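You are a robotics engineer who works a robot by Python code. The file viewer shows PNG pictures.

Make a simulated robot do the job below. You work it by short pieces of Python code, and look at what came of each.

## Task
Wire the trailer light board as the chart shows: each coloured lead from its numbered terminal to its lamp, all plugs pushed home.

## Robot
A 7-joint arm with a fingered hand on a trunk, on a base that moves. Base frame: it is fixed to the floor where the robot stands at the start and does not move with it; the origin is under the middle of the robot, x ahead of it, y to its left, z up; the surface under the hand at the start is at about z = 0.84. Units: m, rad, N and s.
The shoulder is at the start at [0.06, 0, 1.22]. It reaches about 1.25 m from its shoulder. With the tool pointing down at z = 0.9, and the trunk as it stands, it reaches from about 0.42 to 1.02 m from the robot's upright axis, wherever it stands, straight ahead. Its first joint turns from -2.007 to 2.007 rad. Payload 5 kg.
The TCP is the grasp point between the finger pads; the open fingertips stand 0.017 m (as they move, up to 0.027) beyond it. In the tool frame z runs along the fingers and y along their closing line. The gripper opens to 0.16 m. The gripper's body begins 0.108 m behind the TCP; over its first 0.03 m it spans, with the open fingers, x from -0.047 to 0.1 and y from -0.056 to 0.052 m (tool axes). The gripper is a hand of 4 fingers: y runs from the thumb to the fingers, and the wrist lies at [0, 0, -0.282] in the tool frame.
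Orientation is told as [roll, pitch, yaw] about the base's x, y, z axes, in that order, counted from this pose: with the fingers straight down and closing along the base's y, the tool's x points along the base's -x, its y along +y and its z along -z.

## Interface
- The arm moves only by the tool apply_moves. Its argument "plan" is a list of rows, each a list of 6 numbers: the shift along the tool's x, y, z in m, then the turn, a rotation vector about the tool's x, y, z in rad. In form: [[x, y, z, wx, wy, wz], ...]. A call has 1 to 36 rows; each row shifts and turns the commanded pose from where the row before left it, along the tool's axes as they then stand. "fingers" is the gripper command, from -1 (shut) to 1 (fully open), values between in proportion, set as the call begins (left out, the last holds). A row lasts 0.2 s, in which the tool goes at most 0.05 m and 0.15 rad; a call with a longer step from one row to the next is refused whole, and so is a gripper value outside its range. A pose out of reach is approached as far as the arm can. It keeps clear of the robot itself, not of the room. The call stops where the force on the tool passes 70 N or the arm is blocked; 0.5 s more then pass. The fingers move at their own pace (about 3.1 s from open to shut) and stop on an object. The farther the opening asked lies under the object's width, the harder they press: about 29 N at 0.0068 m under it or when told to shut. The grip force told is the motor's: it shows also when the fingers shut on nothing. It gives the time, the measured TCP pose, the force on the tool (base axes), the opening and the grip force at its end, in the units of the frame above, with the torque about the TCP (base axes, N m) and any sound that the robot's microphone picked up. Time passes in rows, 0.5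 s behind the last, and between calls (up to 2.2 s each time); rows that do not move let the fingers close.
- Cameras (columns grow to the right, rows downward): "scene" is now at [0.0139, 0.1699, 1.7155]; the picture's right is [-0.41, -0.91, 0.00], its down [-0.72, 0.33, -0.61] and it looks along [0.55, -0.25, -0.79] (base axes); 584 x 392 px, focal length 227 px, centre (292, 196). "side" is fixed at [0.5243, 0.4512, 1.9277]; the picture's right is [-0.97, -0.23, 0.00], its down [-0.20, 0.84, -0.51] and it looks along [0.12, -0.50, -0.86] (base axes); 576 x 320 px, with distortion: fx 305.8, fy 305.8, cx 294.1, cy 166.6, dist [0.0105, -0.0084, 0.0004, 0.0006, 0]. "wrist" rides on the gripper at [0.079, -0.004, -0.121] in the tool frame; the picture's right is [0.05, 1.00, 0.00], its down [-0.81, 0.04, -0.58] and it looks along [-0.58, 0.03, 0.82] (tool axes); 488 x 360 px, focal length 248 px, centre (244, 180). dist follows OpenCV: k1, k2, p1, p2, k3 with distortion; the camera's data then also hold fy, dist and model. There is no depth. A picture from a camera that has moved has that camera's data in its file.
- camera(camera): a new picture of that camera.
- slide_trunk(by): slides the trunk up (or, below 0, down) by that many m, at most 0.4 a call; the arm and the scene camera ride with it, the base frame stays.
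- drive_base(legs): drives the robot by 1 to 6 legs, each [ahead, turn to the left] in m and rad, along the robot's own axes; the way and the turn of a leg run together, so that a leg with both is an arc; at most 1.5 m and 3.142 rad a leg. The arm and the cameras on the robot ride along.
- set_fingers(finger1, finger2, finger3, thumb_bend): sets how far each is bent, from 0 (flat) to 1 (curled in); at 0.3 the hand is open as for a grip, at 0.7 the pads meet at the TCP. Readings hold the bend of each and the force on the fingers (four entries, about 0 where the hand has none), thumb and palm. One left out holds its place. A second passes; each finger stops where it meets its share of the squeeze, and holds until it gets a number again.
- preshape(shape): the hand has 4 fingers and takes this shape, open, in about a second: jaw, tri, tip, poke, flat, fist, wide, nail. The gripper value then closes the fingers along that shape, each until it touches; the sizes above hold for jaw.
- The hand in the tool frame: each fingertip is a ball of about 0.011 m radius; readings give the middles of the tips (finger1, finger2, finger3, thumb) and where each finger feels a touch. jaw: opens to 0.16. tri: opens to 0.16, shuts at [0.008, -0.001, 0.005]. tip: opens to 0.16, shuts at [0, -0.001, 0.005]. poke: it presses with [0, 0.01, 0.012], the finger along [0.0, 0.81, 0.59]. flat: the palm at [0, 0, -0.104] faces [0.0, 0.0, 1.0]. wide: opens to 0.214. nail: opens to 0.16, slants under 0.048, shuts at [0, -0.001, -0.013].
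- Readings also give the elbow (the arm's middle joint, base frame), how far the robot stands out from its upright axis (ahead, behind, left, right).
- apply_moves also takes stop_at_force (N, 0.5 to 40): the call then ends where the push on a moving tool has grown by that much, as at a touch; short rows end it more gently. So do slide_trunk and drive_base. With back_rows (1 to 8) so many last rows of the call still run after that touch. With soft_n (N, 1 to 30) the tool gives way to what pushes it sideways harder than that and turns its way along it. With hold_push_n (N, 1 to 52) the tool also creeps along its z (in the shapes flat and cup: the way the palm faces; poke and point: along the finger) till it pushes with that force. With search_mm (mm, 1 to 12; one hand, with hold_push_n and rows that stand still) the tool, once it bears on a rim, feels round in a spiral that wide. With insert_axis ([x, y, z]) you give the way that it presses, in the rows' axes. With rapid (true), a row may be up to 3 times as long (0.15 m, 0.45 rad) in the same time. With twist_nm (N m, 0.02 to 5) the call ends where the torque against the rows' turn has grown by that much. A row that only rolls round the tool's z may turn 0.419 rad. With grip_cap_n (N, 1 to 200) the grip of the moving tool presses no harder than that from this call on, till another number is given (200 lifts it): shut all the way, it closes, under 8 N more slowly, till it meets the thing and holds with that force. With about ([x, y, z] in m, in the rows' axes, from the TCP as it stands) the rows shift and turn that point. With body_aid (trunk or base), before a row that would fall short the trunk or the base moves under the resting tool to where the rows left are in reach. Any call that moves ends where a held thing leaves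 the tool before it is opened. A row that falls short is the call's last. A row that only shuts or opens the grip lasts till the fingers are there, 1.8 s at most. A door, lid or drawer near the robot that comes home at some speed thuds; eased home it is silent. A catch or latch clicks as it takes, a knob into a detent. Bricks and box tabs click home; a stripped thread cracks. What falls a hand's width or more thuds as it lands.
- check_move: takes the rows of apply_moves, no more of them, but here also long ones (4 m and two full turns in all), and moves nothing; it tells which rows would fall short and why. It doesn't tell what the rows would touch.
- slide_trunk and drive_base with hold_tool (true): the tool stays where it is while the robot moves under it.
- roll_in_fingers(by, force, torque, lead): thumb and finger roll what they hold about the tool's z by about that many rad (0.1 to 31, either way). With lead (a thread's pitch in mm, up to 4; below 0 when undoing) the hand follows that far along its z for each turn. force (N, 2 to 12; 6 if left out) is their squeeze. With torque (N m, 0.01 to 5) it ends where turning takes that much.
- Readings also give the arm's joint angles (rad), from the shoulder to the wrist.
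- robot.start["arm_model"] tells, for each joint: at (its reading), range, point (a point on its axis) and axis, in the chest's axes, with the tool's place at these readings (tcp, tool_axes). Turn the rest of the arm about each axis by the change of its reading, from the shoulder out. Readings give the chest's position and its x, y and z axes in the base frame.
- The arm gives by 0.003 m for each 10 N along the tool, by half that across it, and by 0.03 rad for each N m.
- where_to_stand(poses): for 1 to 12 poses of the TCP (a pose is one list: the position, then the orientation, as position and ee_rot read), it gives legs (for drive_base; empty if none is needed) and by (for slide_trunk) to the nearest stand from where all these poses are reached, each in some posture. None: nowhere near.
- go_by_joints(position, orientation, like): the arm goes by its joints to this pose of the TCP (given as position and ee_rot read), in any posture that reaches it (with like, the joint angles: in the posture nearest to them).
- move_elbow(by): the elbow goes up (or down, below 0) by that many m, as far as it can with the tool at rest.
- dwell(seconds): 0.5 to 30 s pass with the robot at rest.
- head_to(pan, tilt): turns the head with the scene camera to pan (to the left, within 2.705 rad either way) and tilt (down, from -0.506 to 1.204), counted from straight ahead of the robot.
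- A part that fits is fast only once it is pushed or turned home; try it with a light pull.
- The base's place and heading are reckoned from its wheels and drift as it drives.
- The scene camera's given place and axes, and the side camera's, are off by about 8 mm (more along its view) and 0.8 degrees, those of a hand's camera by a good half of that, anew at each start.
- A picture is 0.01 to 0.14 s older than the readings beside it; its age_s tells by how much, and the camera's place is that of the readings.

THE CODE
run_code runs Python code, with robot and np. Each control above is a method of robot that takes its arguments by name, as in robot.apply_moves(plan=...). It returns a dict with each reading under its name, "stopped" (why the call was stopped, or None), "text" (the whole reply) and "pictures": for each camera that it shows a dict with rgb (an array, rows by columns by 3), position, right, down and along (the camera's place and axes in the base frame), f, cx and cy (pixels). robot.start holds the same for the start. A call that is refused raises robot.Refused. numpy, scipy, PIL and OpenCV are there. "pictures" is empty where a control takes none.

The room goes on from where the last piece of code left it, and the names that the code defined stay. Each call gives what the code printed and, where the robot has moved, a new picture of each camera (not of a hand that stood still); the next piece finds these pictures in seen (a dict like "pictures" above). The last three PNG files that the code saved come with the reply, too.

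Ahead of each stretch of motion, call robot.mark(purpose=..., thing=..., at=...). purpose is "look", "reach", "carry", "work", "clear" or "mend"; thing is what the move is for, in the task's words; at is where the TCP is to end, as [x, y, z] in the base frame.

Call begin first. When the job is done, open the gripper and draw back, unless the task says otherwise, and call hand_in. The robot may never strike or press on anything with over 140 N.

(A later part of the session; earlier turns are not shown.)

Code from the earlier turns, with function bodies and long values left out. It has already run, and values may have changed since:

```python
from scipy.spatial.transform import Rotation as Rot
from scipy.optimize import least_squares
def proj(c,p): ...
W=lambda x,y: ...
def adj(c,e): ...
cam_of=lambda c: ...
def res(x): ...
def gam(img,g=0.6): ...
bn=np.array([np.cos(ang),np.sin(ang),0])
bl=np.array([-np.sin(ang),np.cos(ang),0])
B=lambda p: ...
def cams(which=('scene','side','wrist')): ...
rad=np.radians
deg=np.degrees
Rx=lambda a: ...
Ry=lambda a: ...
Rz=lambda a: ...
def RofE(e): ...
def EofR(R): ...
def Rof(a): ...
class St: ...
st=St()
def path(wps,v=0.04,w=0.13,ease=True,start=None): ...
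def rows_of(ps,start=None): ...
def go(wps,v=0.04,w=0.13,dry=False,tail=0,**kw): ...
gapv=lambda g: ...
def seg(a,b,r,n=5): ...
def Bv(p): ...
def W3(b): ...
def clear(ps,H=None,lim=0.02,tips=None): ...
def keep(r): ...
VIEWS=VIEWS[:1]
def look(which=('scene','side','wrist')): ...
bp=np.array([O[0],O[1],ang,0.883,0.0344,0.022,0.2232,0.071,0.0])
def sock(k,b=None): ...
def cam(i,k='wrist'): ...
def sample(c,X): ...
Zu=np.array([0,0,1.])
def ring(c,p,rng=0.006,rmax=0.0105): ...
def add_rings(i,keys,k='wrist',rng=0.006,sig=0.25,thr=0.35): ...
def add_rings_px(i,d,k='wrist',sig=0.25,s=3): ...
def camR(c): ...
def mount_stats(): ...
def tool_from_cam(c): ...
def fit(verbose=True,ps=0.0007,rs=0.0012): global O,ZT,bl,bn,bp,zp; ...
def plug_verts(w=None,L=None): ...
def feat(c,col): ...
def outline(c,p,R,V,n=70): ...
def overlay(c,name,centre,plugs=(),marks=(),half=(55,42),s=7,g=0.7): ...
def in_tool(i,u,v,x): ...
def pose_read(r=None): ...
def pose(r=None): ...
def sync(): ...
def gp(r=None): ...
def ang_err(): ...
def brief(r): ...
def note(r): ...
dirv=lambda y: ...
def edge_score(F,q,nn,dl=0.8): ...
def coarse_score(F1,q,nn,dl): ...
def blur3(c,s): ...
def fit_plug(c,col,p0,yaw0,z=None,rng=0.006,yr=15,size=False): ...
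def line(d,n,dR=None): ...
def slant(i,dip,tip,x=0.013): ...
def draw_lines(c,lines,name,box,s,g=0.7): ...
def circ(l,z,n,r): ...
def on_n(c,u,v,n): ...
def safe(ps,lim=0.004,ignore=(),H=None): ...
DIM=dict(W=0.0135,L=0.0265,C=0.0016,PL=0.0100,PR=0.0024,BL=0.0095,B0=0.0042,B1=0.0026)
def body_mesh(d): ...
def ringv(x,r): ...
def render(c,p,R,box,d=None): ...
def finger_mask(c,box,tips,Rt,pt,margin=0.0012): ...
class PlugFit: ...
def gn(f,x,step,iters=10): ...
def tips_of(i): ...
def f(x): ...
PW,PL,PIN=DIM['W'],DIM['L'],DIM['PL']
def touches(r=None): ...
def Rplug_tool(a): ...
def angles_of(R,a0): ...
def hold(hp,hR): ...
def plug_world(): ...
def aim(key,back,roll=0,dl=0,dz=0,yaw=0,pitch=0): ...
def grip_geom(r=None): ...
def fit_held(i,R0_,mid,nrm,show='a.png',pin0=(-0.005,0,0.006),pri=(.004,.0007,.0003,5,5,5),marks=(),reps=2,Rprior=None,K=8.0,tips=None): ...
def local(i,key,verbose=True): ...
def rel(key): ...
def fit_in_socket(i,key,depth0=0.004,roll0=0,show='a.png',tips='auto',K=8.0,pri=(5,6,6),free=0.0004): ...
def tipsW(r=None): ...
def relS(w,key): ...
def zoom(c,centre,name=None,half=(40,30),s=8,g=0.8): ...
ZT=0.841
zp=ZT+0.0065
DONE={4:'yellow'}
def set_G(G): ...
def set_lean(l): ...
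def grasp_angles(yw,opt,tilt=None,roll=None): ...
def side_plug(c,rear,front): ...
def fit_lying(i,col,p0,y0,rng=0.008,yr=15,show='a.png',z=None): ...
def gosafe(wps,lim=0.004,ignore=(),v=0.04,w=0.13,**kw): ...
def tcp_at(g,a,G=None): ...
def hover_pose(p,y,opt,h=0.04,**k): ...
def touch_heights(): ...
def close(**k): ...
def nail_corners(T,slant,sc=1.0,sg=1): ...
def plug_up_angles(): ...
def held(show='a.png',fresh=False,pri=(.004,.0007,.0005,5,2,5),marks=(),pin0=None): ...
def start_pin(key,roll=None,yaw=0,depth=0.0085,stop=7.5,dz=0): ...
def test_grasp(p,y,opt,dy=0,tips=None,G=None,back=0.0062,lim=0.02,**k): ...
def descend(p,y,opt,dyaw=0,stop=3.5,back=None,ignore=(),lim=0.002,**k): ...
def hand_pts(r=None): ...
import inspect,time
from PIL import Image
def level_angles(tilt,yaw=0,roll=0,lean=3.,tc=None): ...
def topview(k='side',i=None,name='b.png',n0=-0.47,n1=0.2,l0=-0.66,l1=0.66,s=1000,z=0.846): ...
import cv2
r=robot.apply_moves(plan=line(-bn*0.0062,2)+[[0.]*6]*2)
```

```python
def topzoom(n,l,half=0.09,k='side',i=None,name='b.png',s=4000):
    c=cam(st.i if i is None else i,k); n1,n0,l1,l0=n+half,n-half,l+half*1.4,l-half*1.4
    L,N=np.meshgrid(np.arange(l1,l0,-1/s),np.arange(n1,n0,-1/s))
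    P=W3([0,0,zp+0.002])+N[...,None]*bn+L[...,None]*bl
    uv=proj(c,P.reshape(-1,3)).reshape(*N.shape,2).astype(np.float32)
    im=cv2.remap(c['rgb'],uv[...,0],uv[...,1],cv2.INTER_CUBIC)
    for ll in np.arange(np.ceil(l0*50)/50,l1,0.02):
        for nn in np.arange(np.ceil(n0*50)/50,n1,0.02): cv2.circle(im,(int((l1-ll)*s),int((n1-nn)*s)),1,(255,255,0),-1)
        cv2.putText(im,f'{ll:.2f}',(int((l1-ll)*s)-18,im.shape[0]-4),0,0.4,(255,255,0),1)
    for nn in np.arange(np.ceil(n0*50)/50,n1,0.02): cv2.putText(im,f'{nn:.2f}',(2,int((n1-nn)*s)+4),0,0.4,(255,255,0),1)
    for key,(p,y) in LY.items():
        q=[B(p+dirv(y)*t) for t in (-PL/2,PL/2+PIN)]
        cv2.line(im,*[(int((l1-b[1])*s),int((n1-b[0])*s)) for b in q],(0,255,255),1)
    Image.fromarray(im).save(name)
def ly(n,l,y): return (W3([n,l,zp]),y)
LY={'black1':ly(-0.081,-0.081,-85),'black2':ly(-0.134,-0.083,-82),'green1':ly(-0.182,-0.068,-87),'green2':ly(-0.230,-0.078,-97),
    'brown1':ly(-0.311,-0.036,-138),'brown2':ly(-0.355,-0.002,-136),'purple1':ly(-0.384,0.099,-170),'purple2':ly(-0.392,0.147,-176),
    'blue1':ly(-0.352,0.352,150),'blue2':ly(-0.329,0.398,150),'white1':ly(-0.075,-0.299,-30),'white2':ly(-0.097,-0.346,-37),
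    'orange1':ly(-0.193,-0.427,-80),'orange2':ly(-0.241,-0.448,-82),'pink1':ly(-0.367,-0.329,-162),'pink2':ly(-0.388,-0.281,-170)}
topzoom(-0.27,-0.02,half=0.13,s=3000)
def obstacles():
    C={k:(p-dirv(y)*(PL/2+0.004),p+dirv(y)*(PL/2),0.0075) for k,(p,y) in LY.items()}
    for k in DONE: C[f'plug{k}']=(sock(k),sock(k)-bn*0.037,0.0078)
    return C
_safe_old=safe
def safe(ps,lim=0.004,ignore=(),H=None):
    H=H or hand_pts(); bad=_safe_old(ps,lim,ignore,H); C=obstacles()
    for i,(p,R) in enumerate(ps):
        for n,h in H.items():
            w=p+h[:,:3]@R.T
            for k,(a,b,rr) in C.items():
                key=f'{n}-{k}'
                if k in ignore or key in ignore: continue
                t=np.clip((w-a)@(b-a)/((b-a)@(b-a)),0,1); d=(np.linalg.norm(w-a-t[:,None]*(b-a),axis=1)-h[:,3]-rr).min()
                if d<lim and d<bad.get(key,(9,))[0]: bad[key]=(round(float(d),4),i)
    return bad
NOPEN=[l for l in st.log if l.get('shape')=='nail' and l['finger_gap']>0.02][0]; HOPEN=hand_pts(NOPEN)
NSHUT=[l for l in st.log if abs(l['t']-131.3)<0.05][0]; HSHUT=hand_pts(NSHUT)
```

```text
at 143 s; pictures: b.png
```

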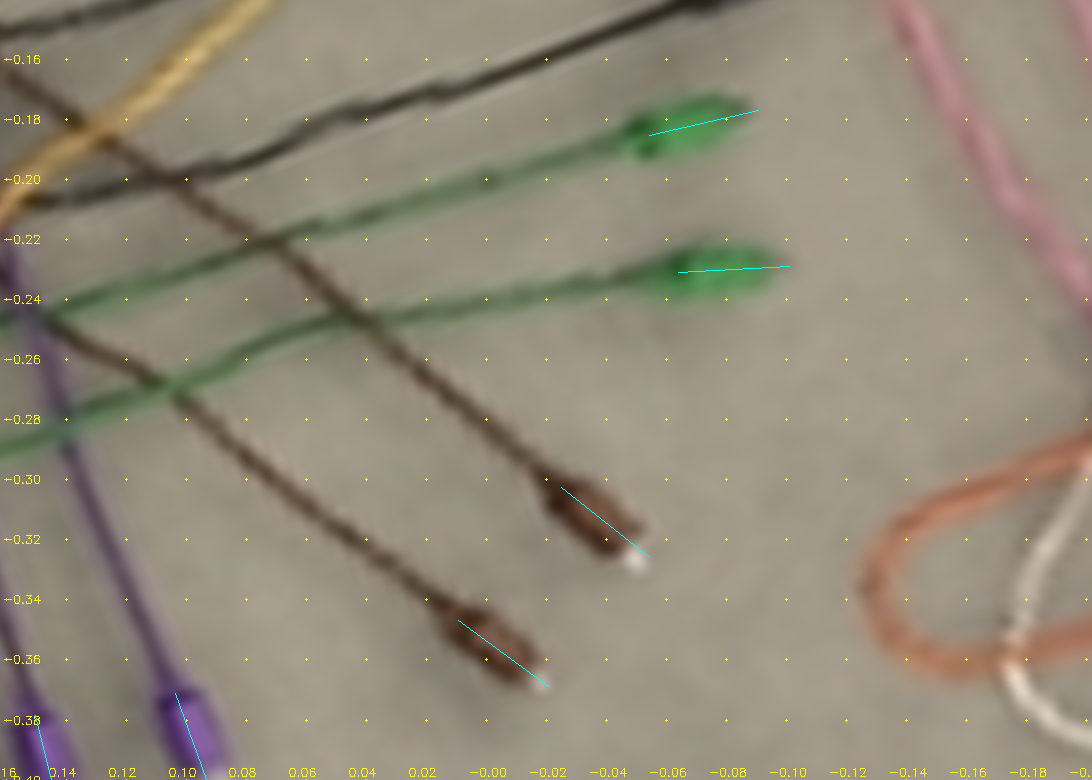

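```python
TS=np.array(NSHUT['fingertips'])[[1,3]]; TS[:,0]=0; GN=TS.mean(0)
def pick_angles(y,opt,tilt,slope,dyaw=0):
    """hand angles so that the line between the shut tips is square to the plug (plus dyaw) and rises by slope deg to the finger side"""
    t=tilt if opt=='A' else -tilt; u=dirv(y+dyaw)
    def f(x):
        d=Rof([x[0],t,x[1],3.])@(TS[0]-TS[1]); d/=np.linalg.norm(d); return [d@u,d[2]-np.sin(rad(slope))]
    x=least_squares(f,[y-(180 if opt=='B' else 0),slope]).x; return np.array([x[0],t,x[1],3.])
def pick_pose(p,y,a,back):
    R=Rof(a); g=p-back*dirv(y); g[2]=ZT+0.0136+abs((R@(TS[0]-TS[1]))[2])/2; return g
def expect(p,y,a,back):
    R=Rof(a); g=pick_pose(p,y,a,back); ey=R@(TS[0]-TS[1]); ex=dirv(y); ey-=ex*(ey@ex); ey/=np.linalg.norm(ey); ey*=np.sign(np.cross(ex,ey)[2])
    Rp=np.c_[ex,ey,np.cross(ex,ey)]; return GN+R.T@(p-g),R.T@Rp
def home_pose(key,hp,hR,roll,yaw,depth=0.0075):
    R=Rz(bp[2]+rad(yaw))@Rx(rad(roll))@hR.T; return sock(key)+bn*depth-R@(hp+hR[:,0]*(PL/2+PIN)),R
def short(b): return {k:round(v[0]*1e3,1) for k,v in b.items()}
p,y=LY['brown2']
for tilt in (22,28,34):
    for slope in (2,5,8):
        a=pick_angles(y,'A',tilt,slope); g=pick_pose(p,y,a,0.008)
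        print(tilt,slope,a.round(1),short(safe([(g-Rof(a)@GN,Rof(a))],0.005,('brown2','th-table','f2-table'),HOPEN)))
    hp,hR=expect(p,y,a,0.008)
    for roll in (15,25,35):
        for yaw in (0,3): print('      ins',roll,yaw,short(safe([home_pose(5,hp,hR,roll,yaw)],0.005,('brown2',),HSHUT)))
```

```text
22 2 [-135.5   22.     3.1    3. ] {'f1-table': 3.0, 'th2-table': -7.4, 'f1-green2': 0.9}
22 5 [-135.5   22.     6.1    3. ] {'th2-table': -11.7, 'f1-green2': 4.7}
22 8 [-135.5   22.     9.1    3. ] {'th2-table': -15.9}
      ins 15 0 {'f3-jbox': -10.2, 'f2-plug4': 4.4}
      ins 15 3 {'f3-jbox': -4.2}
      ins 25 0 {'f3-jbox': -10.2}
      ins 25 3 {'f3-jbox': -4.8}
      ins 35 0 {'f3-jbox': -6.2}
      ins 35 3 {'f3-jbox': -3.9}
28 2 [-135.4   28.     3.1    3. ] {'f1-table': -0.1, 'th2-table': -7.2, 'f1-green2': -0.5}
28 5 [-135.4   28.     6.1    3. ] {'th2-table': -11.4, 'f1-green2': 2.4}
28 8 [-135.4   28.     9.1    3. ] {'th2-table': -15.7}
      ins 15 0 {'f3-jbox': -7.9, 'f2-plug4': 4.3}
      ins 15 3 {'f3-jbox': -1.9}
      ins 25 0 {'f3-jbox': -7.9}
      ins 25 3 {'f3-jbox': -2.5}
      ins 35 0 {'f3-jbox': -3.7}
      ins 35 3 {'f3-jbox': -1.0}
34 2 [-135.3   34.     3.     3. ] {'f1-table': -3.1, 'th2-table': -6.9, 'f1-green2': -1.7}
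34 5 [-135.3   34.     6.     3. ] {'f1-table': 4.0, 'th2-table': -11.1, 'f1-green2': 0.2}
34 8 [-135.3   34.     9.     3. ] {'th2-table': -15.4, 'f1-green2': 4.5}
      ins 15 0 {'f3-jbox': -5.3, 'f2-plug4': 4.1}
      ins 15 3 {'f3-jbox': 0.7}
      ins 25 0 {'f3-jbox': -5.3}
      ins 25 3 {'f3-jbox': -0.0}
      ins 35 0 {'f3-jbox': -1.0}
      ins 35 3 {'f3-jbox': 2.0}
at 143 s; pictures: none, as the robot has not moved
```

```python
print(NOPEN['t'],NOPEN['fingertips'])
NOPEN=[l for l in st.log if abs(l['t']-137.3)<0.05][0]; HOPEN=hand_pts(NOPEN); print(NOPEN['fingertips'])
p,y=LY['brown2']
for tilt in (28,34,38,42):
    for slope in (2,5,8):
        a=pick_angles(y,'A',tilt,slope); g=pick_pose(p,y,a,0.008)
        print(tilt,slope,a.round(1),short(safe([(g-Rof(a)@GN,Rof(a))],0.008,('brown2','th-table','f2-table'),HOPEN)))
    hp,hR=expect(p,y,a,0.008)
    for roll in (15,25,35):
        print('      ins',roll,[short(safe([home_pose(5,hp,hR,roll,yaw)],0.008,('brown2',),HSHUT)) for yaw in (0,3)])
```

```text
19.2 [[0.0295, 0.1195, -0.0111], [-0.0002, 0.0866, 0.0084], [-0.0295, 0.1248, -0.0149], [-0.0001, -0.0867, 0.0071]]
[[0.0299, 0.1255, -0.015], [0.0002, 0.023, -0.0121], [-0.0293, 0.1252, -0.0145], [0.0003, -0.0255, -0.0142]]
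28 2 [-135.4   28.     3.1    3. ] {'f1-table': 3.7, 'th2-table': 2.1, 'f1-green2': -0.8, 'f2-brown1': 2.2}
28 5 [-135.4   28.     6.1    3. ] {'th2-table': 0.3, 'f1-green2': 3.7, 'f2-brown1': 5.4}
28 8 [-135.4   28.     9.1    3. ] {'th2-table': -1.5}
      ins 15 [{'f3-jbox': -7.9, 'f2-plug4': 4.3}, {'f3-jbox': -1.9, 'f2-plug4': 5.4}]
      ins 25 [{'f3-jbox': -7.9}, {'f3-jbox': -2.5}]
      ins 35 [{'f3-jbox': -3.7}, {'f3-jbox': -1.0}]
34 2 [-135.3   34.     3.     3. ] {'f1-table': 0.4, 'th2-table': 1.9, 'f1-green2': -2.6, 'f2-brown1': 1.6}
34 5 [-135.3   34.     6.     3. ] {'f1-table': 7.9, 'th2-table': 0.1, 'f1-green2': 1.1, 'f2-brown1': 4.8}
34 8 [-135.3   34.     9.     3. ] {'th2-table': -1.7, 'f1-green2': 6.6}
      ins 15 [{'f3-jbox': -5.3, 'f2-plug4': 4.1}, {'f3-jbox': 0.7, 'f2-plug4': 5.3}]
      ins 25 [{'f3-jbox': -5.3}, {'f3-jbox': -0.0}]
      ins 35 [{'f3-jbox': -1.0}, {'f3-jbox': 2.0}]
38 2 [-135.2   38.     3.     3. ] {'f1-table': -1.7, 'th2-table': 1.7, 'f1-green2': -3.7, 'f2-brown1': 1.2}
38 5 [-135.2   38.     6.     3. ] {'f1-table': 5.7, 'th2-table': -0.1, 'f1-green2': -0.7, 'f2-brown1': 4.4}
38 8 [-135.2   38.     9.     3. ] {'th2-table': -1.9, 'f1-green2': 4.5, 'f2-brown1': 7.7}
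      ins 15 [{'f3-jbox': -3.5, 'f2-plug4': 4.0}, {'f3-jbox': 2.5, 'f2-plug4': 5.2}]
      ins 25 [{'f3-jbox': -3.5}, {'f3-jbox': 1.8}]
      ins 35 [{'f3-jbox': 0.9}, {'f3-jbox': 4.0}]
42 2 [-135.2   42.     2.9    3. ] {'f1-table': -3.8, 'th2-table': 1.5, 'f1-green2': -4.6, 'f2-brown1': 0.8}
42 5 [-135.2   42.     5.9    3. ] {'f1-table': 3.6, 'th2-table': -0.3, 'f1-green2': -2.5, 'f2-brown1': 4.0}
42 8 [-135.2   42.     8.9    3. ] {'th2-table': -2.1, 'f1-green2': 2.4, 'f2-brown1': 7.2}
      ins 15 [{'f3-jbox': -1.6, 'f2-plug4': 3.9}, {'f3-jbox': 4.3, 'f2-plug4': 5.1}]
      ins 25 [{'f3-jbox': -1.6}, {'f3-jbox': 3.6}]
      ins 35 [{'f3-jbox': 2.8}, {'f3-jbox': 6.1}]
at 143 s; pictures: none, as the robot has not moved
```

```python
PICKBACK=0.008; OPENV=gapv(0.024)
def fly(wps,purpose,thing,pre=0,lim=0.004,ignore=(),H=None,v=0.045,w=0.14,dry=False,tail=1,skip=0,**kw):
    ps=path(wps,v,w); bad=safe(ps[skip:],lim,ignore,H)
    rows=rows_of(ps); rr=rows if len(rows)<=36 else rows_of(path(wps,v*len(rows)/33,w*len(rows)/33))
    t=robot.check_move(plan=rr)['text']
    if dry or bad or not t.startswith('every row is in reach'):
        print('rows',len(rows),'NOT MOVED',bad,t[:600])
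        if dry: return
        raise SystemExit
    robot.mark(purpose=purpose,thing=thing,at=[float(x) for x in ps[-1][0]])
    rows=[[0.]*6]*pre+rows+[[0.]*6]*tail
    while rows:
        r=robot.apply_moves(plan=rows[:36],**kw); rows=rows[36:]
        if r['stopped']: break
    st.a=np.array(wps[-1][1],float); return note(r)
set_G(GN)
p,y=LY['brown2']; st.pick=dict(opt='A',tilt=34,slope=4.5,dyaw=4)
a=pick_angles(y,**st.pick); g=pick_pose(p,y,a,PICKBACK)
print(a,short(safe([(g-Rof(a)@GN,Rof(a))],0.008,('brown2','th-table','f2-table'),HOPEN)))
cur=gp(); h=g+[0,0,0.03]
wps=[(cur-bn*0.02+Zu*0.02,st.a+[0,4,0,0]),(W3([-0.2,0.25,0.97]),(st.a+a)/2),(h,a)]
fly(wps,'reach',"brown lead's first plug",H=HOPEN,ignore=('plugLTURN',),dry=True)
```

```text
[-131.3145   34.        5.5136    3.    ] {'f1-table': 6.6, 'th2-table': 0.4, 'f2-brown1': 4.6}
rows 16 NOT MOVED {} every row is in reach
fingertips at the last pose, as now bent (base frame): [[0.523, -0.192, 0.889], [0.418, -0.139, 0.888], [0.488, -0.227, 0.922], [0.398, -0.121, 0.886]]
at 143 s; pictures: scene, wrist, side
```

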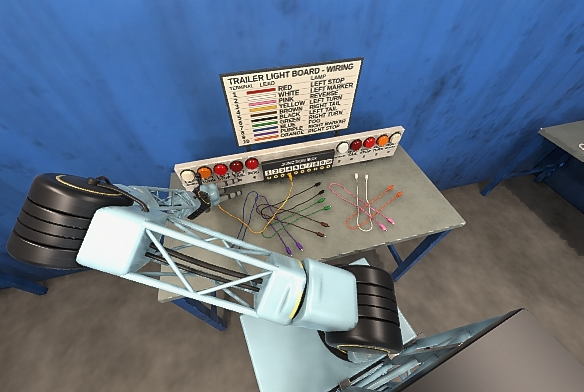

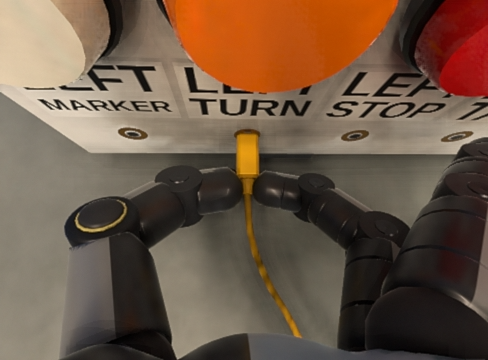

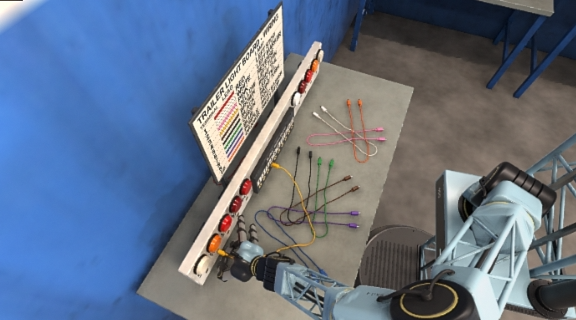

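```python
def release(key,up=0.02,back=0.02,dtilt=0):
    set_G(GN); cur=gp()
    return fly([(cur-bn*back+Zu*up,st.a+[0,dtilt,0,0])],'clear',st.thing,pre=2,H=HOPEN,ignore=(f'plug{key}',),lim=-0.002,v=0.016,tail=0,fingers=OPENV)
release('LTURN',dtilt=4)
st.thing="brown lead's first plug"
fly(wps[1:],'reach',st.thing,H=HOPEN)
p,y=fit_lying(st.i,'brown',p,y)
```

```text
[74] t 145.8 stop None | G [0.773  0.2403 0.9127] B [-0.0585  0.4333  0.9127] angerr [-0.04  0.03  0.12] read-cam [-0.8 -1.4  0.5] F [0.3, -0.5, 0.1] M [-0.02, -0.03, -0.01] gap 0.0237 gf 0.1 ff [0.0, 0.0, 0.1, 0.1, 0.0, 0.0]
    q [-1.038, 1.011, -0.681, 1.95, 0.529, -0.201, 2.014] elb [0.3078, 0.3661, 1.4591]
[75] t 149.2 stop None | G [ 0.4139 -0.1323  0.8882] B [-0.3488  0.0049  0.8882] angerr [ 0.34  0.34 -0.19] read-cam [-0.6 -0.7  0.1] F [-0.8, 0.0, -0.4] M [0.02, -0.01, 0.0] gap 0.0237 gf 0.1 ff [0.1, 0.0, 0.0, 0.0, 0.0, 0.0]
    q [-0.401, 0.792, -0.433, 2.367, -0.543, 0.417, 1.312] elb [0.422, 0.1315, 1.5459]
lying plug [ 0.4055 -0.1351  0.8475] B [-0.3566  0.0006  0.8475] yaw -137.8 moved from guess mm [-1.1  2.9  0. ] cost 4871
at 149 s; pictures: scene, wrist, side, a.png
```

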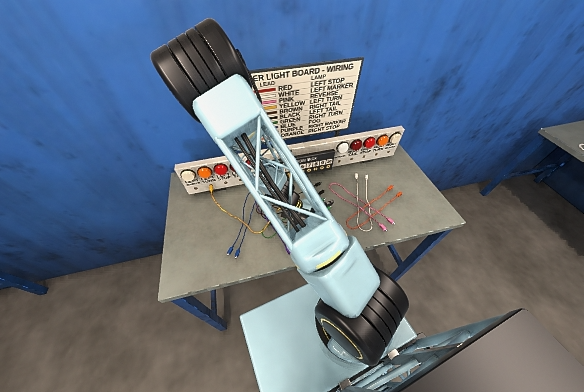

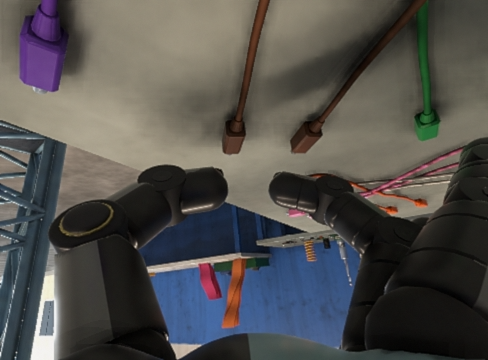

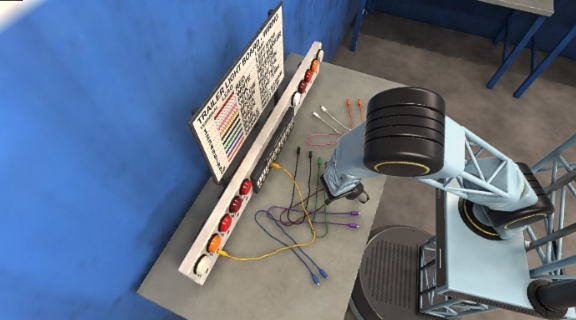

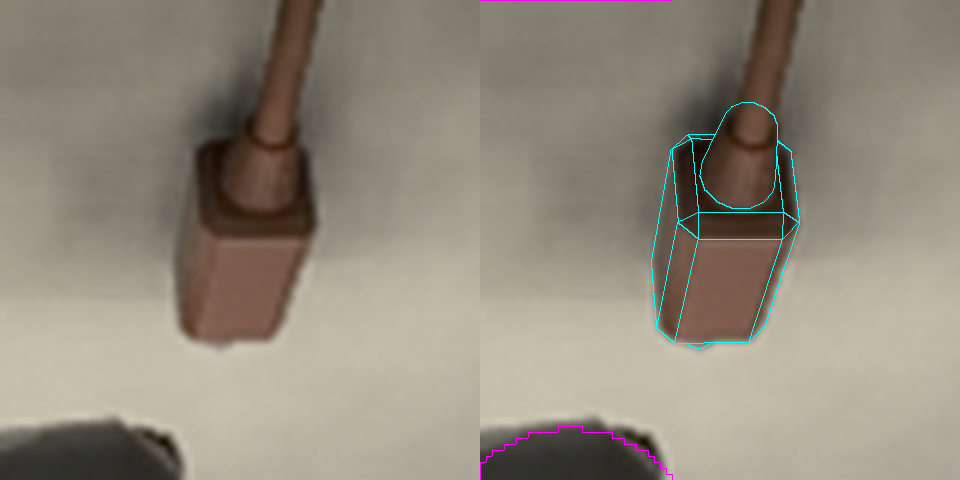

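```python
def pickup(name,p,y,stop=3,ignore=(),lim=0.001,squeeze=-1,back=None):
    set_G(GN); a=pick_angles(y,**st.pick); g=pick_pose(p,y,a,back or PICKBACK)
    wps=[(g+Zu*0.018,a)] if gp()[2]>g[2]+0.022 else []
    ps=path(wps+[(g+Zu*0.004,a)],0.012,0.06,ease=False); n=len(ps)
    ps+=[(ps[-1][0]-[0,0,0.0013*j],ps[-1][1]) for j in range(1,11)]
    bad=safe(ps[:n+3],lim,(name,'th-table','f2-table','th2-table')+tuple(ignore),HOPEN)
    if bad: print('NOT MOVED',bad); raise SystemExit
    robot.mark(purpose='reach',thing=st.thing,at=[float(x) for x in g-Rof(a)@GN])
    r=robot.apply_moves(plan=rows_of(ps),stop_at_force=stop); st.a=np.array(a); note(r)
    th=(tipsW()[:,2]-ZT); d=gp()-g
    print('   tip heights mm',(th*1e3).round(1),'touch z',touch_heights(),'off along,across mm',round(d@dirv(y)*1e3,1),round(d@dirv(y+90)*1e3,1))
    if not r['stopped'] or th[3]>0.0175: print('NOT CLOSED'); raise SystemExit
    shut(name,p,y,squeeze)
def shut(name,p,y,squeeze=-1):
    pt,Rt=pose(); st.hR=Rt.T@Rz(rad(y)); 
    robot.apply_moves(plan=[[0.]*6]*2,fingers=squeeze); r=robot.set_fingers(finger1=0,finger3=0); note(r)
    mid,nrm=grip_geom(); q=Rz(rad(y)).T@(pt+Rt@mid-p); st.pin0=np.array([q[0],0,min(q[2],0.0055)]); print('   pinch in plug as it lay mm',(q*1e3).round(1),r['fingertips'])
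    LY.pop(name,None); held(pin0=st.pin0)
pickup('brown2',p,y)
```

```text
[76] t 151.6 stop stopped in row 7: the force on the tool changed by as much as was asked; the commanded pose now lies on the row's line, as far along as the tool got | G [ 0.4078 -0.1306  0.8543] B [-0.3551  0.0055  0.8543] angerr [ 0.11 -0.05  0.06] read-cam [-0.8  0.8  1.1] F [0.2, -1.3, 1.9] M [0.08, 0.01, 0.02] gap 0.0238 gf 0.0 ff [0.1, 0.0, 0.0, 0.0, 1.4, 0.0]
    q [-0.41, 0.876, -0.428, 2.354, -0.517, 0.36, 1.353] elb [0.4413, 0.1452, 1.5103]
    ['touch: [-, -, -, [0.0079, -0.0259, -0.0024]]', "stopped in row 7: the force on the tool changed by as much as was asked; the commanded pose now lies on the row's line, as far along as the tool got"]
   tip heights mm [15.7 15.1 47.  11.4] touch z [None, None, None, 0.838] off along,across mm 3.2 -1.8
[77] t 154.5 stop None | G [ 0.4078 -0.1303  0.8546] B [-0.3551  0.0058  0.8546] angerr [ 0.09 -0.12  0.04] read-cam [-1.5  1.8  1.3] F [1.1, 0.2, 1.8] M [0.04, -0.03, 0.02] gap 0.1306 gf 24.9 ff [0.1, 25.4, 0.0, 0.0, 25.1, 0.1]
    q [-0.41, 0.876, -0.428, 2.354, -0.517, 0.36, 1.353] elb [0.4416, 0.1499, 1.5167]
    ['mean force: [0.59, 0.03, 1.98]', 'touch: [-, [0.0005, 0.0051, -0.0079], -, [0.0012, -0.0084, -0.0071]]']
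   pinch in plug as it lay mm [-2.6 -0.7  2. ] [[0.0297, 0.1253, -0.0149], [-0.0007, 0.0115, -0.0124], [-0.03, 0.1271, -0.0161], [-0.0003, -0.0167, -0.0137]]
held fit: pinch in plug mm [-3.   0.6  2.8] rot deg [0.3 4.  2.5] cost 3351 pinch line [ 0.04  1.   -0.  ]
   contact slant (down, forward) finger, thumb: [(np.float64(40.0), np.float64(20.0)), (np.float64(30.0), np.float64(15.0))]
at 155 s; pictures: scene, wrist, side, a.png
```

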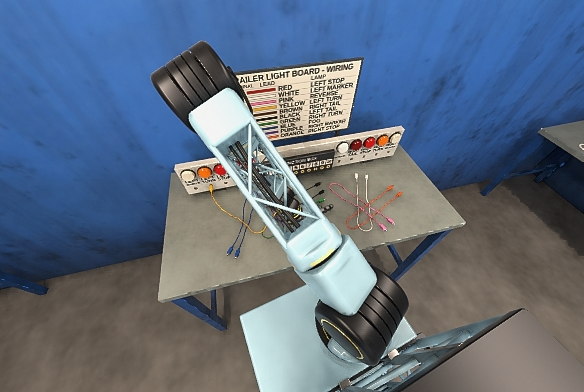

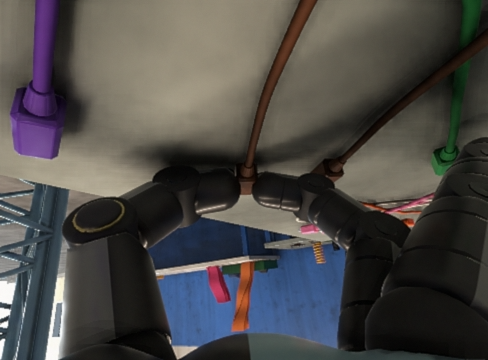

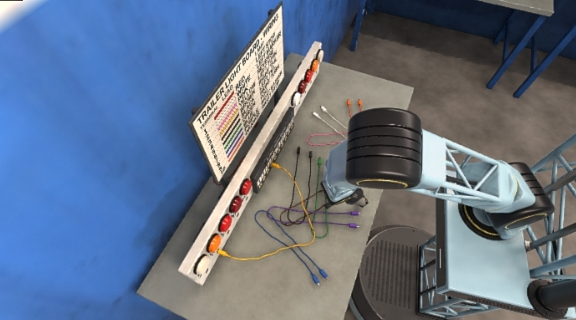

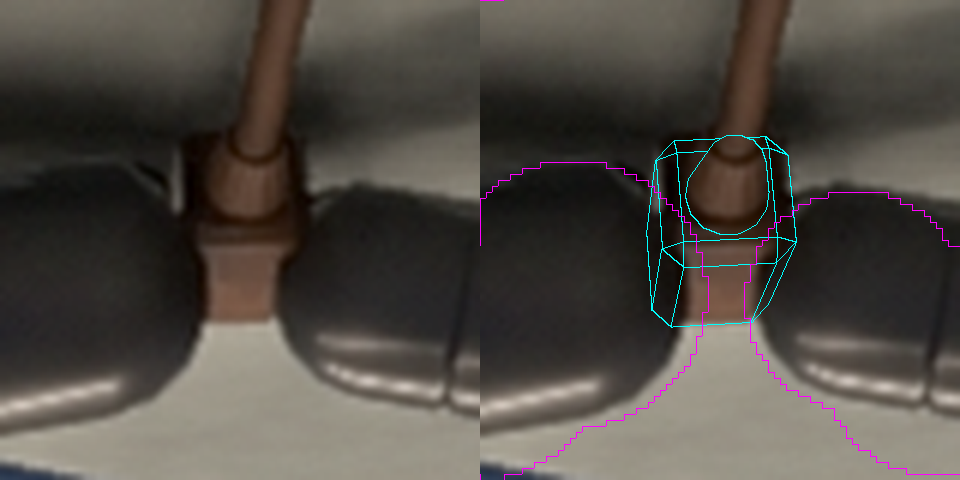

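```python
c=cam(st.i); x=(255*(c['rgb']/255.)**0.5).astype(np.uint8)
Image.fromarray(x).crop((208,145,288,215)).resize((960,840),Image.BICUBIC).save('a.png')
```

```text
at 155 s; pictures: a.png
```

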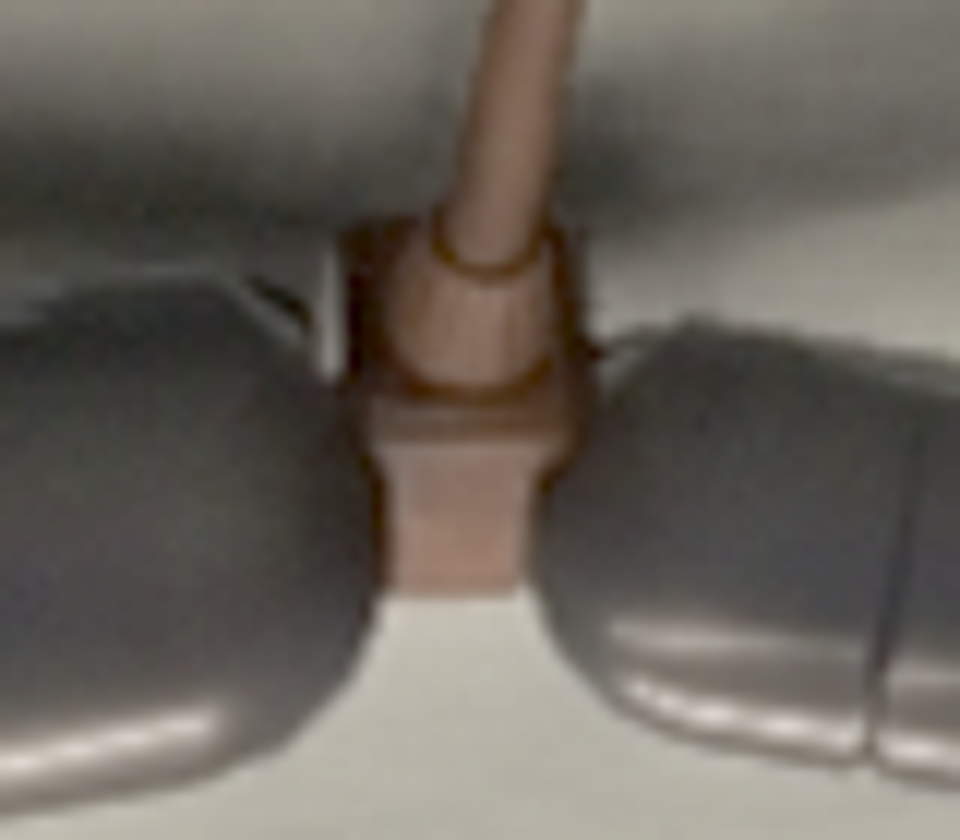

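```python
F=PlugFit(st.i,p,Rz(rad(y)),tips_of(st.i)); im1=F.show(p,Rz(rad(y)),None,g=0.5)
# free fit
x=np.zeros(6)
def un(x): return p+Rz(rad(y))@x[:3],Rz(rad(y))@Rot.from_rotvec(x[3:]).as_matrix()
for rep in range(3):
    x,cst,sd=gn(lambda x:np.r_[F.resid(*un(x)),8*x/np.array([.01,.004,.004,.15,.15,.15])],x,[3e-4,3e-4,3e-4,.03,.03,.02],10); F.prep(*un(x))
print((x[:3]*1e3).round(1),deg(x[3:]).round(1),cst)
im2=F.show(*un(x),None,g=0.5); Image.fromarray(np.vstack([im1,im2])).save('a.png')
c=cam(st.i); print((p-c['position'])@c['along'],c['f'])
```

```text
[ 5.7 -0.4 -2.6] [3.7 3.9 2.7] 2611.673772954971
0.15579505574490812 247.7
at 155 s; pictures: a.png
```

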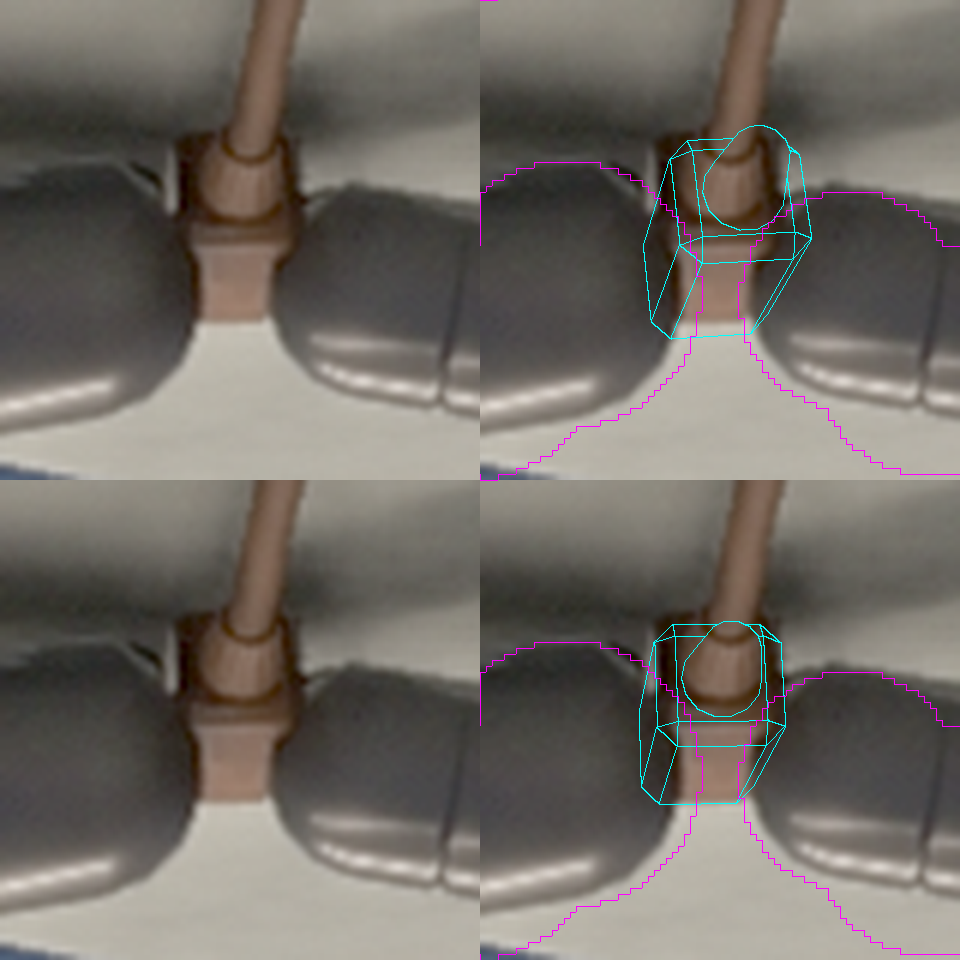

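```python
def zt(p): return 0.838+(np.hypot(p[0],p[1])-0.43)*0.0077
def held2(hp0,hR0,sig=(.002,.001,.0015,4,6,3),starts=((0,0),(.002,0),(-.002,0),(0,4),(0,-4),(.002,-4),(-.002,4)),show='a.png',K=8.0,g=0.55):
    i=st.i; pt,Rt=tool_from_cam(VIEWS[i]['P']['wrist']); t=np.array(VIEWS[i]['r']['fingertips']); piv=(t[1]+t[3])/2+[0.001,0,0.004]
    pv=hR0.T@(piv-hp0); sg=np.r_[sig[:3],rad(np.array(sig[3:]))]
    def un(x):
        R=hR0@Rot.from_rotvec(x[3:]).as_matrix(); return piv+hR0@x[:3]-R@pv,R
    def wd(x): p,R=un(x); return pt+Rt@p,Rt@R
    tips=[(t[3],0.0112),(t[3]+[0,-.012,-.003],0.0118),(t[1],0.009),(t[1]+[0,.012,-.004],0.0098)]
    F=PlugFit(i,*wd(np.zeros(6)),tips); F.prep(*wd(np.zeros(6)),grow=3,use=5)
    f=lambda x:np.r_[F.resid(*wd(x)),K*x/sg]; S=[3e-4,3e-4,3e-4,.03,.03,.02]
    res=[gn(f,[s[0],0,0,0,rad(s[1]),0],S,8) for s in starts]; x=min(res,key=lambda r:r[1])[0]
    F.prep(*wd(x)); x,cst,sd=gn(f,x,S,10)
    p,R=un(x); old=st.G.copy(); hold(p,R)
    print('held: shift mm',(x[:3]*1e3).round(1),'rot',deg(x[3:]).round(1),'cost',round(cst),[round(r[1]) for r in res],'tips mid in plug mm',(R.T@((t[1]+t[3])/2-p)*1e3).round(1))
    if show: st.im=F.show(*wd(x),show,g=g)
pt,Rt=pose(); p2=p+dirv(y)*0.005; p2[2]=0.838+0.0065
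t0=time.time(); held2(Rt.T@(p2-pt),Rt.T@Rz(rad(y+2.5))@Rx(rad(2)),sig=(.004,.0015,.0006,4,3,4)); print(time.time()-t0)
```

```text
held: shift mm [ 0.3 -0.6 -0.3] rot [ 1.4 -0.   0.4] cost 2742 [3022, 3017, 3015, 3027, 3003, 3012, 3016] tips mid in plug mm [-10.   -1.4  10.9]
11.248979330062866
at 155 s; pictures: a.png
```

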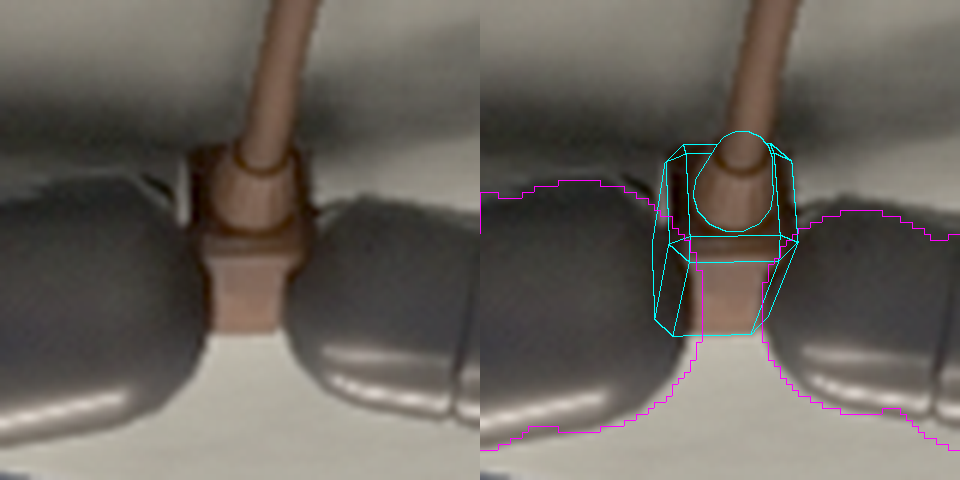

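```python
for roll in (15,20,25):
    print(roll,[short(safe([home_pose(5,st.hp,st.hR,roll,yaw)],0.009)) for yaw in (0,1.5,3)])
def carry_wps(key,roll,yaw,back=0.012,via=None,zc=0.925):
    g,a=aim(key,back,roll=roll,yaw=yaw); cur=gp()
    w=[(cur+Zu*0.022,st.a.copy())]
    if via is None:
        m=cur*0.45+(g-bn*0.05)*0.55; m[2]=zc; w.append((m,st.a*0.4+a*0.6))
    else: w+=via(cur,g,a)
    return w+[(g-bn*0.022+Zu*0.004,a),(g,a)]
w=carry_wps(5,20,1.5); print([(B(p_).round(3),a_.round(0)) for p_,a_ in w])
ps=path(w,0.04,0.13); print(len(ps),safe(ps[2:],0.005))
```

```text
15 [{'f3-jbox': -0.2, 'f2-plug4': 8.1}, {'f3-jbox': 2.8, 'f2-plug4': 8.7}, {'f3-jbox': 5.7}]
20 [{'f3-jbox': -0.2}, {'f3-jbox': 2.6}, {'f3-jbox': 5.4}]
25 [{'f3-jbox': -0.2}, {'f3-jbox': 2.4}, {'f3-jbox': 5.0}]
[(array([-0.373, -0.022,  0.866]), array([-133.,   34.,    6.,    3.])), (array([-0.214, -0.001,  0.925]), array([-57.,  34.,  15.,   3.])), (array([-0.056,  0.017,  0.899]), array([-6., 34., 22.,  3.])), (array([-0.034,  0.017,  0.895]), array([-6., 34., 22.,  3.]))]
21 {}
at 155 s; pictures: none, as the robot has not moved
```

```python
def carry(key,roll,yaw,**k):
    w=carry_wps(key,roll,yaw,**k); fly(w,'carry',st.thing,skip=2,v=0.04,w=0.13,tail=2,lim=0.003)
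    local(st.i,key); held2(st.hp,st.hR); rel(key)
carry(5,16,2)
```

```text
rows 21 NOT MOVED {} would fall short: row 9, 10, 11, 12, 13, 14 (row 9: joint 4 at its end (1 is at the shoulder); short by 0.005 m and 0.07 rad; another posture of the arm reaches the last pose; with body_aid the robot looks for a place from which the rows are in reach)
fingertips at the last pose, as now bent (base frame): [[0.675, -0.045, 0.936], [0.694, -0.158, 0.91], [0.722, -0.059, 0.97], [0.69, -0.186, 0.902]]
Traceback (most recent call last):
  File "code104", line 4, in <module>
    carry(5,16,2)
    ~~~~~^^^^^^^^
  File "code104", line 2, in carry
    w=carry_wps(key,roll,yaw,**k); fly(w,'carry',st.thing,skip=2,v=0.04,w=0.13,tail=2,lim=0.003)
                                   ~~~^^^^^^^^^^^^^^^^^^^^^^^^^^^^^^^^^^^^^^^^^^^^^^^^^^^^^^^^^^
  File "code97", line 9, in fly
    raise SystemExit
SystemExit
at 155 s; pictures: scene, wrist, side
```

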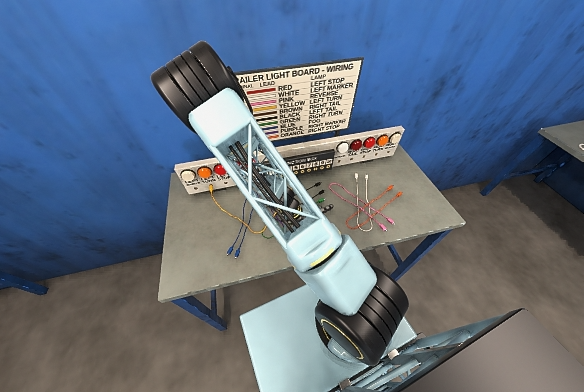

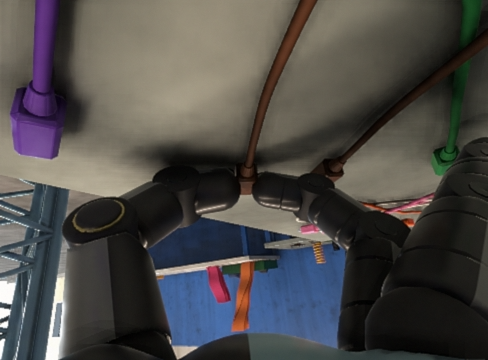

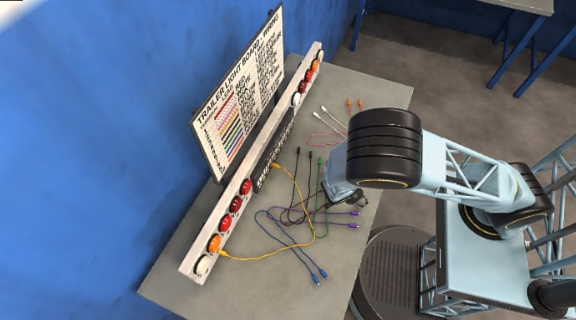

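```python
SH=np.array([0.06,0,1.22])
def wdist(ps): return min(np.linalg.norm(p-R[:,2]*0.282-SH) for p,R in ps)
def carry_wps(key,roll,yaw,back=0.012,zc=0.925,fp=None,fa=None,lim=0.012):
    g,a=aim(key,back,roll=roll,yaw=yaw); cur=gp(); best=None
    for fp_,fa_ in ([(fp,fa)] if fp else [(0.5,0.5),(0.5,0.62),(0.6,0.5),(0.4,0.62),(0.7,0.5),(0.6,0.35),(0.35,0.75),(0.75,0.6),(0.7,0.35),(0.25,0.8)]):
        m=cur*(1-fp_)+(g-bn*0.03)*fp_; m[2]=zc
        w=[(cur+Zu*0.022,st.a.copy()),(m,st.a*(1-fa_)+a*fa_),(g-bn*0.022+Zu*0.004,a),(g,a)]
        ps=path(w,0.04,0.13); bad=safe(ps[3:-3],lim); wd=wdist(ps)
        sc=min([v[0] for v in bad.values()]+[lim])/lim+min(0,wd-0.455)*40
        if best is None or sc>best[0]+1e-6: best=(sc,w,fp_,fa_,wd,bad)
        if sc>=1: break
    print('via',best[2:4],'wrist dist',round(best[4],3),short(best[5])); return best[1]
w=carry_wps(5,16,2)
print(wdist([pose()]))
```

```text
via (0.75, 0.6) wrist dist 0.412 {}
0.4493000916347474
at 155 s; pictures: none, as the robot has not moved
```

```python
print(robot.start['arm_model'])
ps=path(w,0.04,0.13); print([round(wdist([q]),3) for q in ps])
w0=carry_wps(5,16,2,fp=0.55,fa=0.6); print([round(wdist([q]),3) for q in path(w0,0.04,0.13)])
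for fp,fa in [(0.6,0.25),(0.7,0.3),(0.8,0.5),(0.85,0.6)]: carry_wps(5,16,2,fp=fp,fa=fa)
```

```text
{'at': [0.59516, 0.27157, 0.25953, 1.88234, -0.08063, 0.99746, -1.87187], 'range': [[-1.95477, 1.95477], [-0.31416, 2.70526], [-2.56563, 2.56563], [0.03491, 2.56563], [-2.86234, 2.86234], [-2.00713, 2.00713], [-3.00197, 3.00197]], 'point': [[0.06, 0.0, -0.1], [0.06, 0.0, 0.0], [0.0932, -0.0225, 0.1443], [0.2104, -0.0884, 0.4697], [0.35, -0.1354, 0.426], [0.6015, -0.2133, 0.2561], [0.6016, -0.2132, 0.1861]], 'axis': [[0.0, 0.0, -1.0], [0.5607, 0.828, 0.0], [0.2221, -0.1504, 0.9633], [0.3372, 0.9389, 0.0688], [0.8027, -0.2486, -0.542], [0.2965, 0.955, 0.0012], [0.0007, 0.0011, -1.0]], 'slides': [False, False, False, False, False, False, False], 'tcp': [0.6017, -0.213, -0.0256], 'tool_axes': [[-1.0, 0.0, -0.0007], [0.0, 1.0, 0.0011], [0.0007, 0.0011, -1.0]]}
[np.float64(0.444), np.float64(0.439), np.float64(0.438), np.float64(0.436), np.float64(0.433), np.float64(0.43), np.float64(0.425), np.float64(0.421), np.float64(0.417), np.float64(0.414), np.float64(0.413), np.float64(0.413), np.float64(0.412), np.float64(0.413), np.float64(0.418), np.float64(0.427), np.float64(0.443), np.float64(0.465), np.float64(0.501), np.float64(0.529), np.float64(0.541)]
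via (0.55, 0.6) wrist dist 0.35 {}
[np.float64(0.444), np.float64(0.434), np.float64(0.423), np.float64(0.413), np.float64(0.402), np.float64(0.39), np.float64(0.379), np.float64(0.369), np.float64(0.36), np.float64(0.353), np.float64(0.35), np.float64(0.352), np.float64(0.356), np.float64(0.364), np.float64(0.376), np.float64(0.394), np.float64(0.42), np.float64(0.454), np.float64(0.502), np.float64(0.529), np.float64(0.541)]
via (0.6, 0.25) wrist dist 0.41 {'f3-jbox': 11.8}
via (0.7, 0.3) wrist dist 0.424 {'f1-jbox': 2.3, 'f3-jbox': -6.4}
via (0.8, 0.5) wrist dist 0.433 {'f3-jbox': -3.0}
via (0.85, 0.6) wrist dist 0.438 {'f3-jbox': 1.1}
at 155 s; pictures: none, as the robot has not moved
```

```python
def carry_wps(key,roll,yaw,back=0.012,zc=0.925,fp=None,fa=None,lim=0.012):
    g,a=aim(key,back,roll=roll,yaw=yaw); cur=gp(); best=None
    for fp_,fa_ in ([(fp,fa)] if fp else [(0.5,0.5),(0.5,0.62),(0.6,0.5),(0.4,0.62),(0.7,0.5),(0.6,0.35),(0.35,0.75),(0.75,0.6),(0.7,0.35),(0.25,0.8)]):
        m=cur*(1-fp_)+(g-bn*0.03)*fp_; m[2]=zc
        w=[(cur+Zu*0.022,st.a.copy()),(m,st.a*(1-fa_)+a*fa_),(g-bn*0.022+Zu*0.004,a),(g,a)]
        ps=path(w,0.04,0.13); bad=safe(ps[3:-3],lim); wd=wdist(ps)
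        sc=min([v[0] for v in bad.values()]+[lim])/lim+min(0,wd-0.395)*40
        if best is None or sc>best[0]+1e-6: best=(sc,w,fp_,fa_,wd,bad)
        if sc>=1: break
    print('via',best[2:4],'wrist dist',round(best[4],3),short(best[5])); return best[1]
carry(5,16,2)
```

```text
via (0.7, 0.5) wrist dist 0.412 {}
[78] t 159.3 stop None | G [ 0.7249 -0.1703  0.8955] B [-0.0358  0.0205  0.8955] angerr [-0.35  0.05  0.13] read-cam [ 1.   1.1 -0.8] F [-0.4, 0.4, -0.1] M [0.0, 0.0, -0.01] gap 0.1307 gf 23.6 ff [0.0, 24.4, 0.1, 0.0, 23.5, 0.1]
    q [-0.508, 1.48, -1.257, 2.135, -0.866, -1.595, 0.035] elb [0.5148, 0.2061, 1.2557]
    ['mean force: [0.21, 0.67, -0.26]', 'touch: [-, [0.001, 0.0043, -0.0059], -, [0.0009, -0.0087, -0.0055]]']
rings [1, 2, 9] socket offset n,l,z mm [-1.6 -0.1  0.6]
held: shift mm [-0.4  0.2 -0.6] rot [1.  0.1 0.2] cost 1821 [1935, 1935, 1926, 1925, 1927, 1934, 1931] tips mid in plug mm [-9.6 -1.5 11.5]
pin tip from 5: n -12.7 l 4.2 z -0.1 mm; roll,pitch,yaw [16.7  0.1  2.4]
at 160 s; pictures: scene, wrist, side, a.png
```

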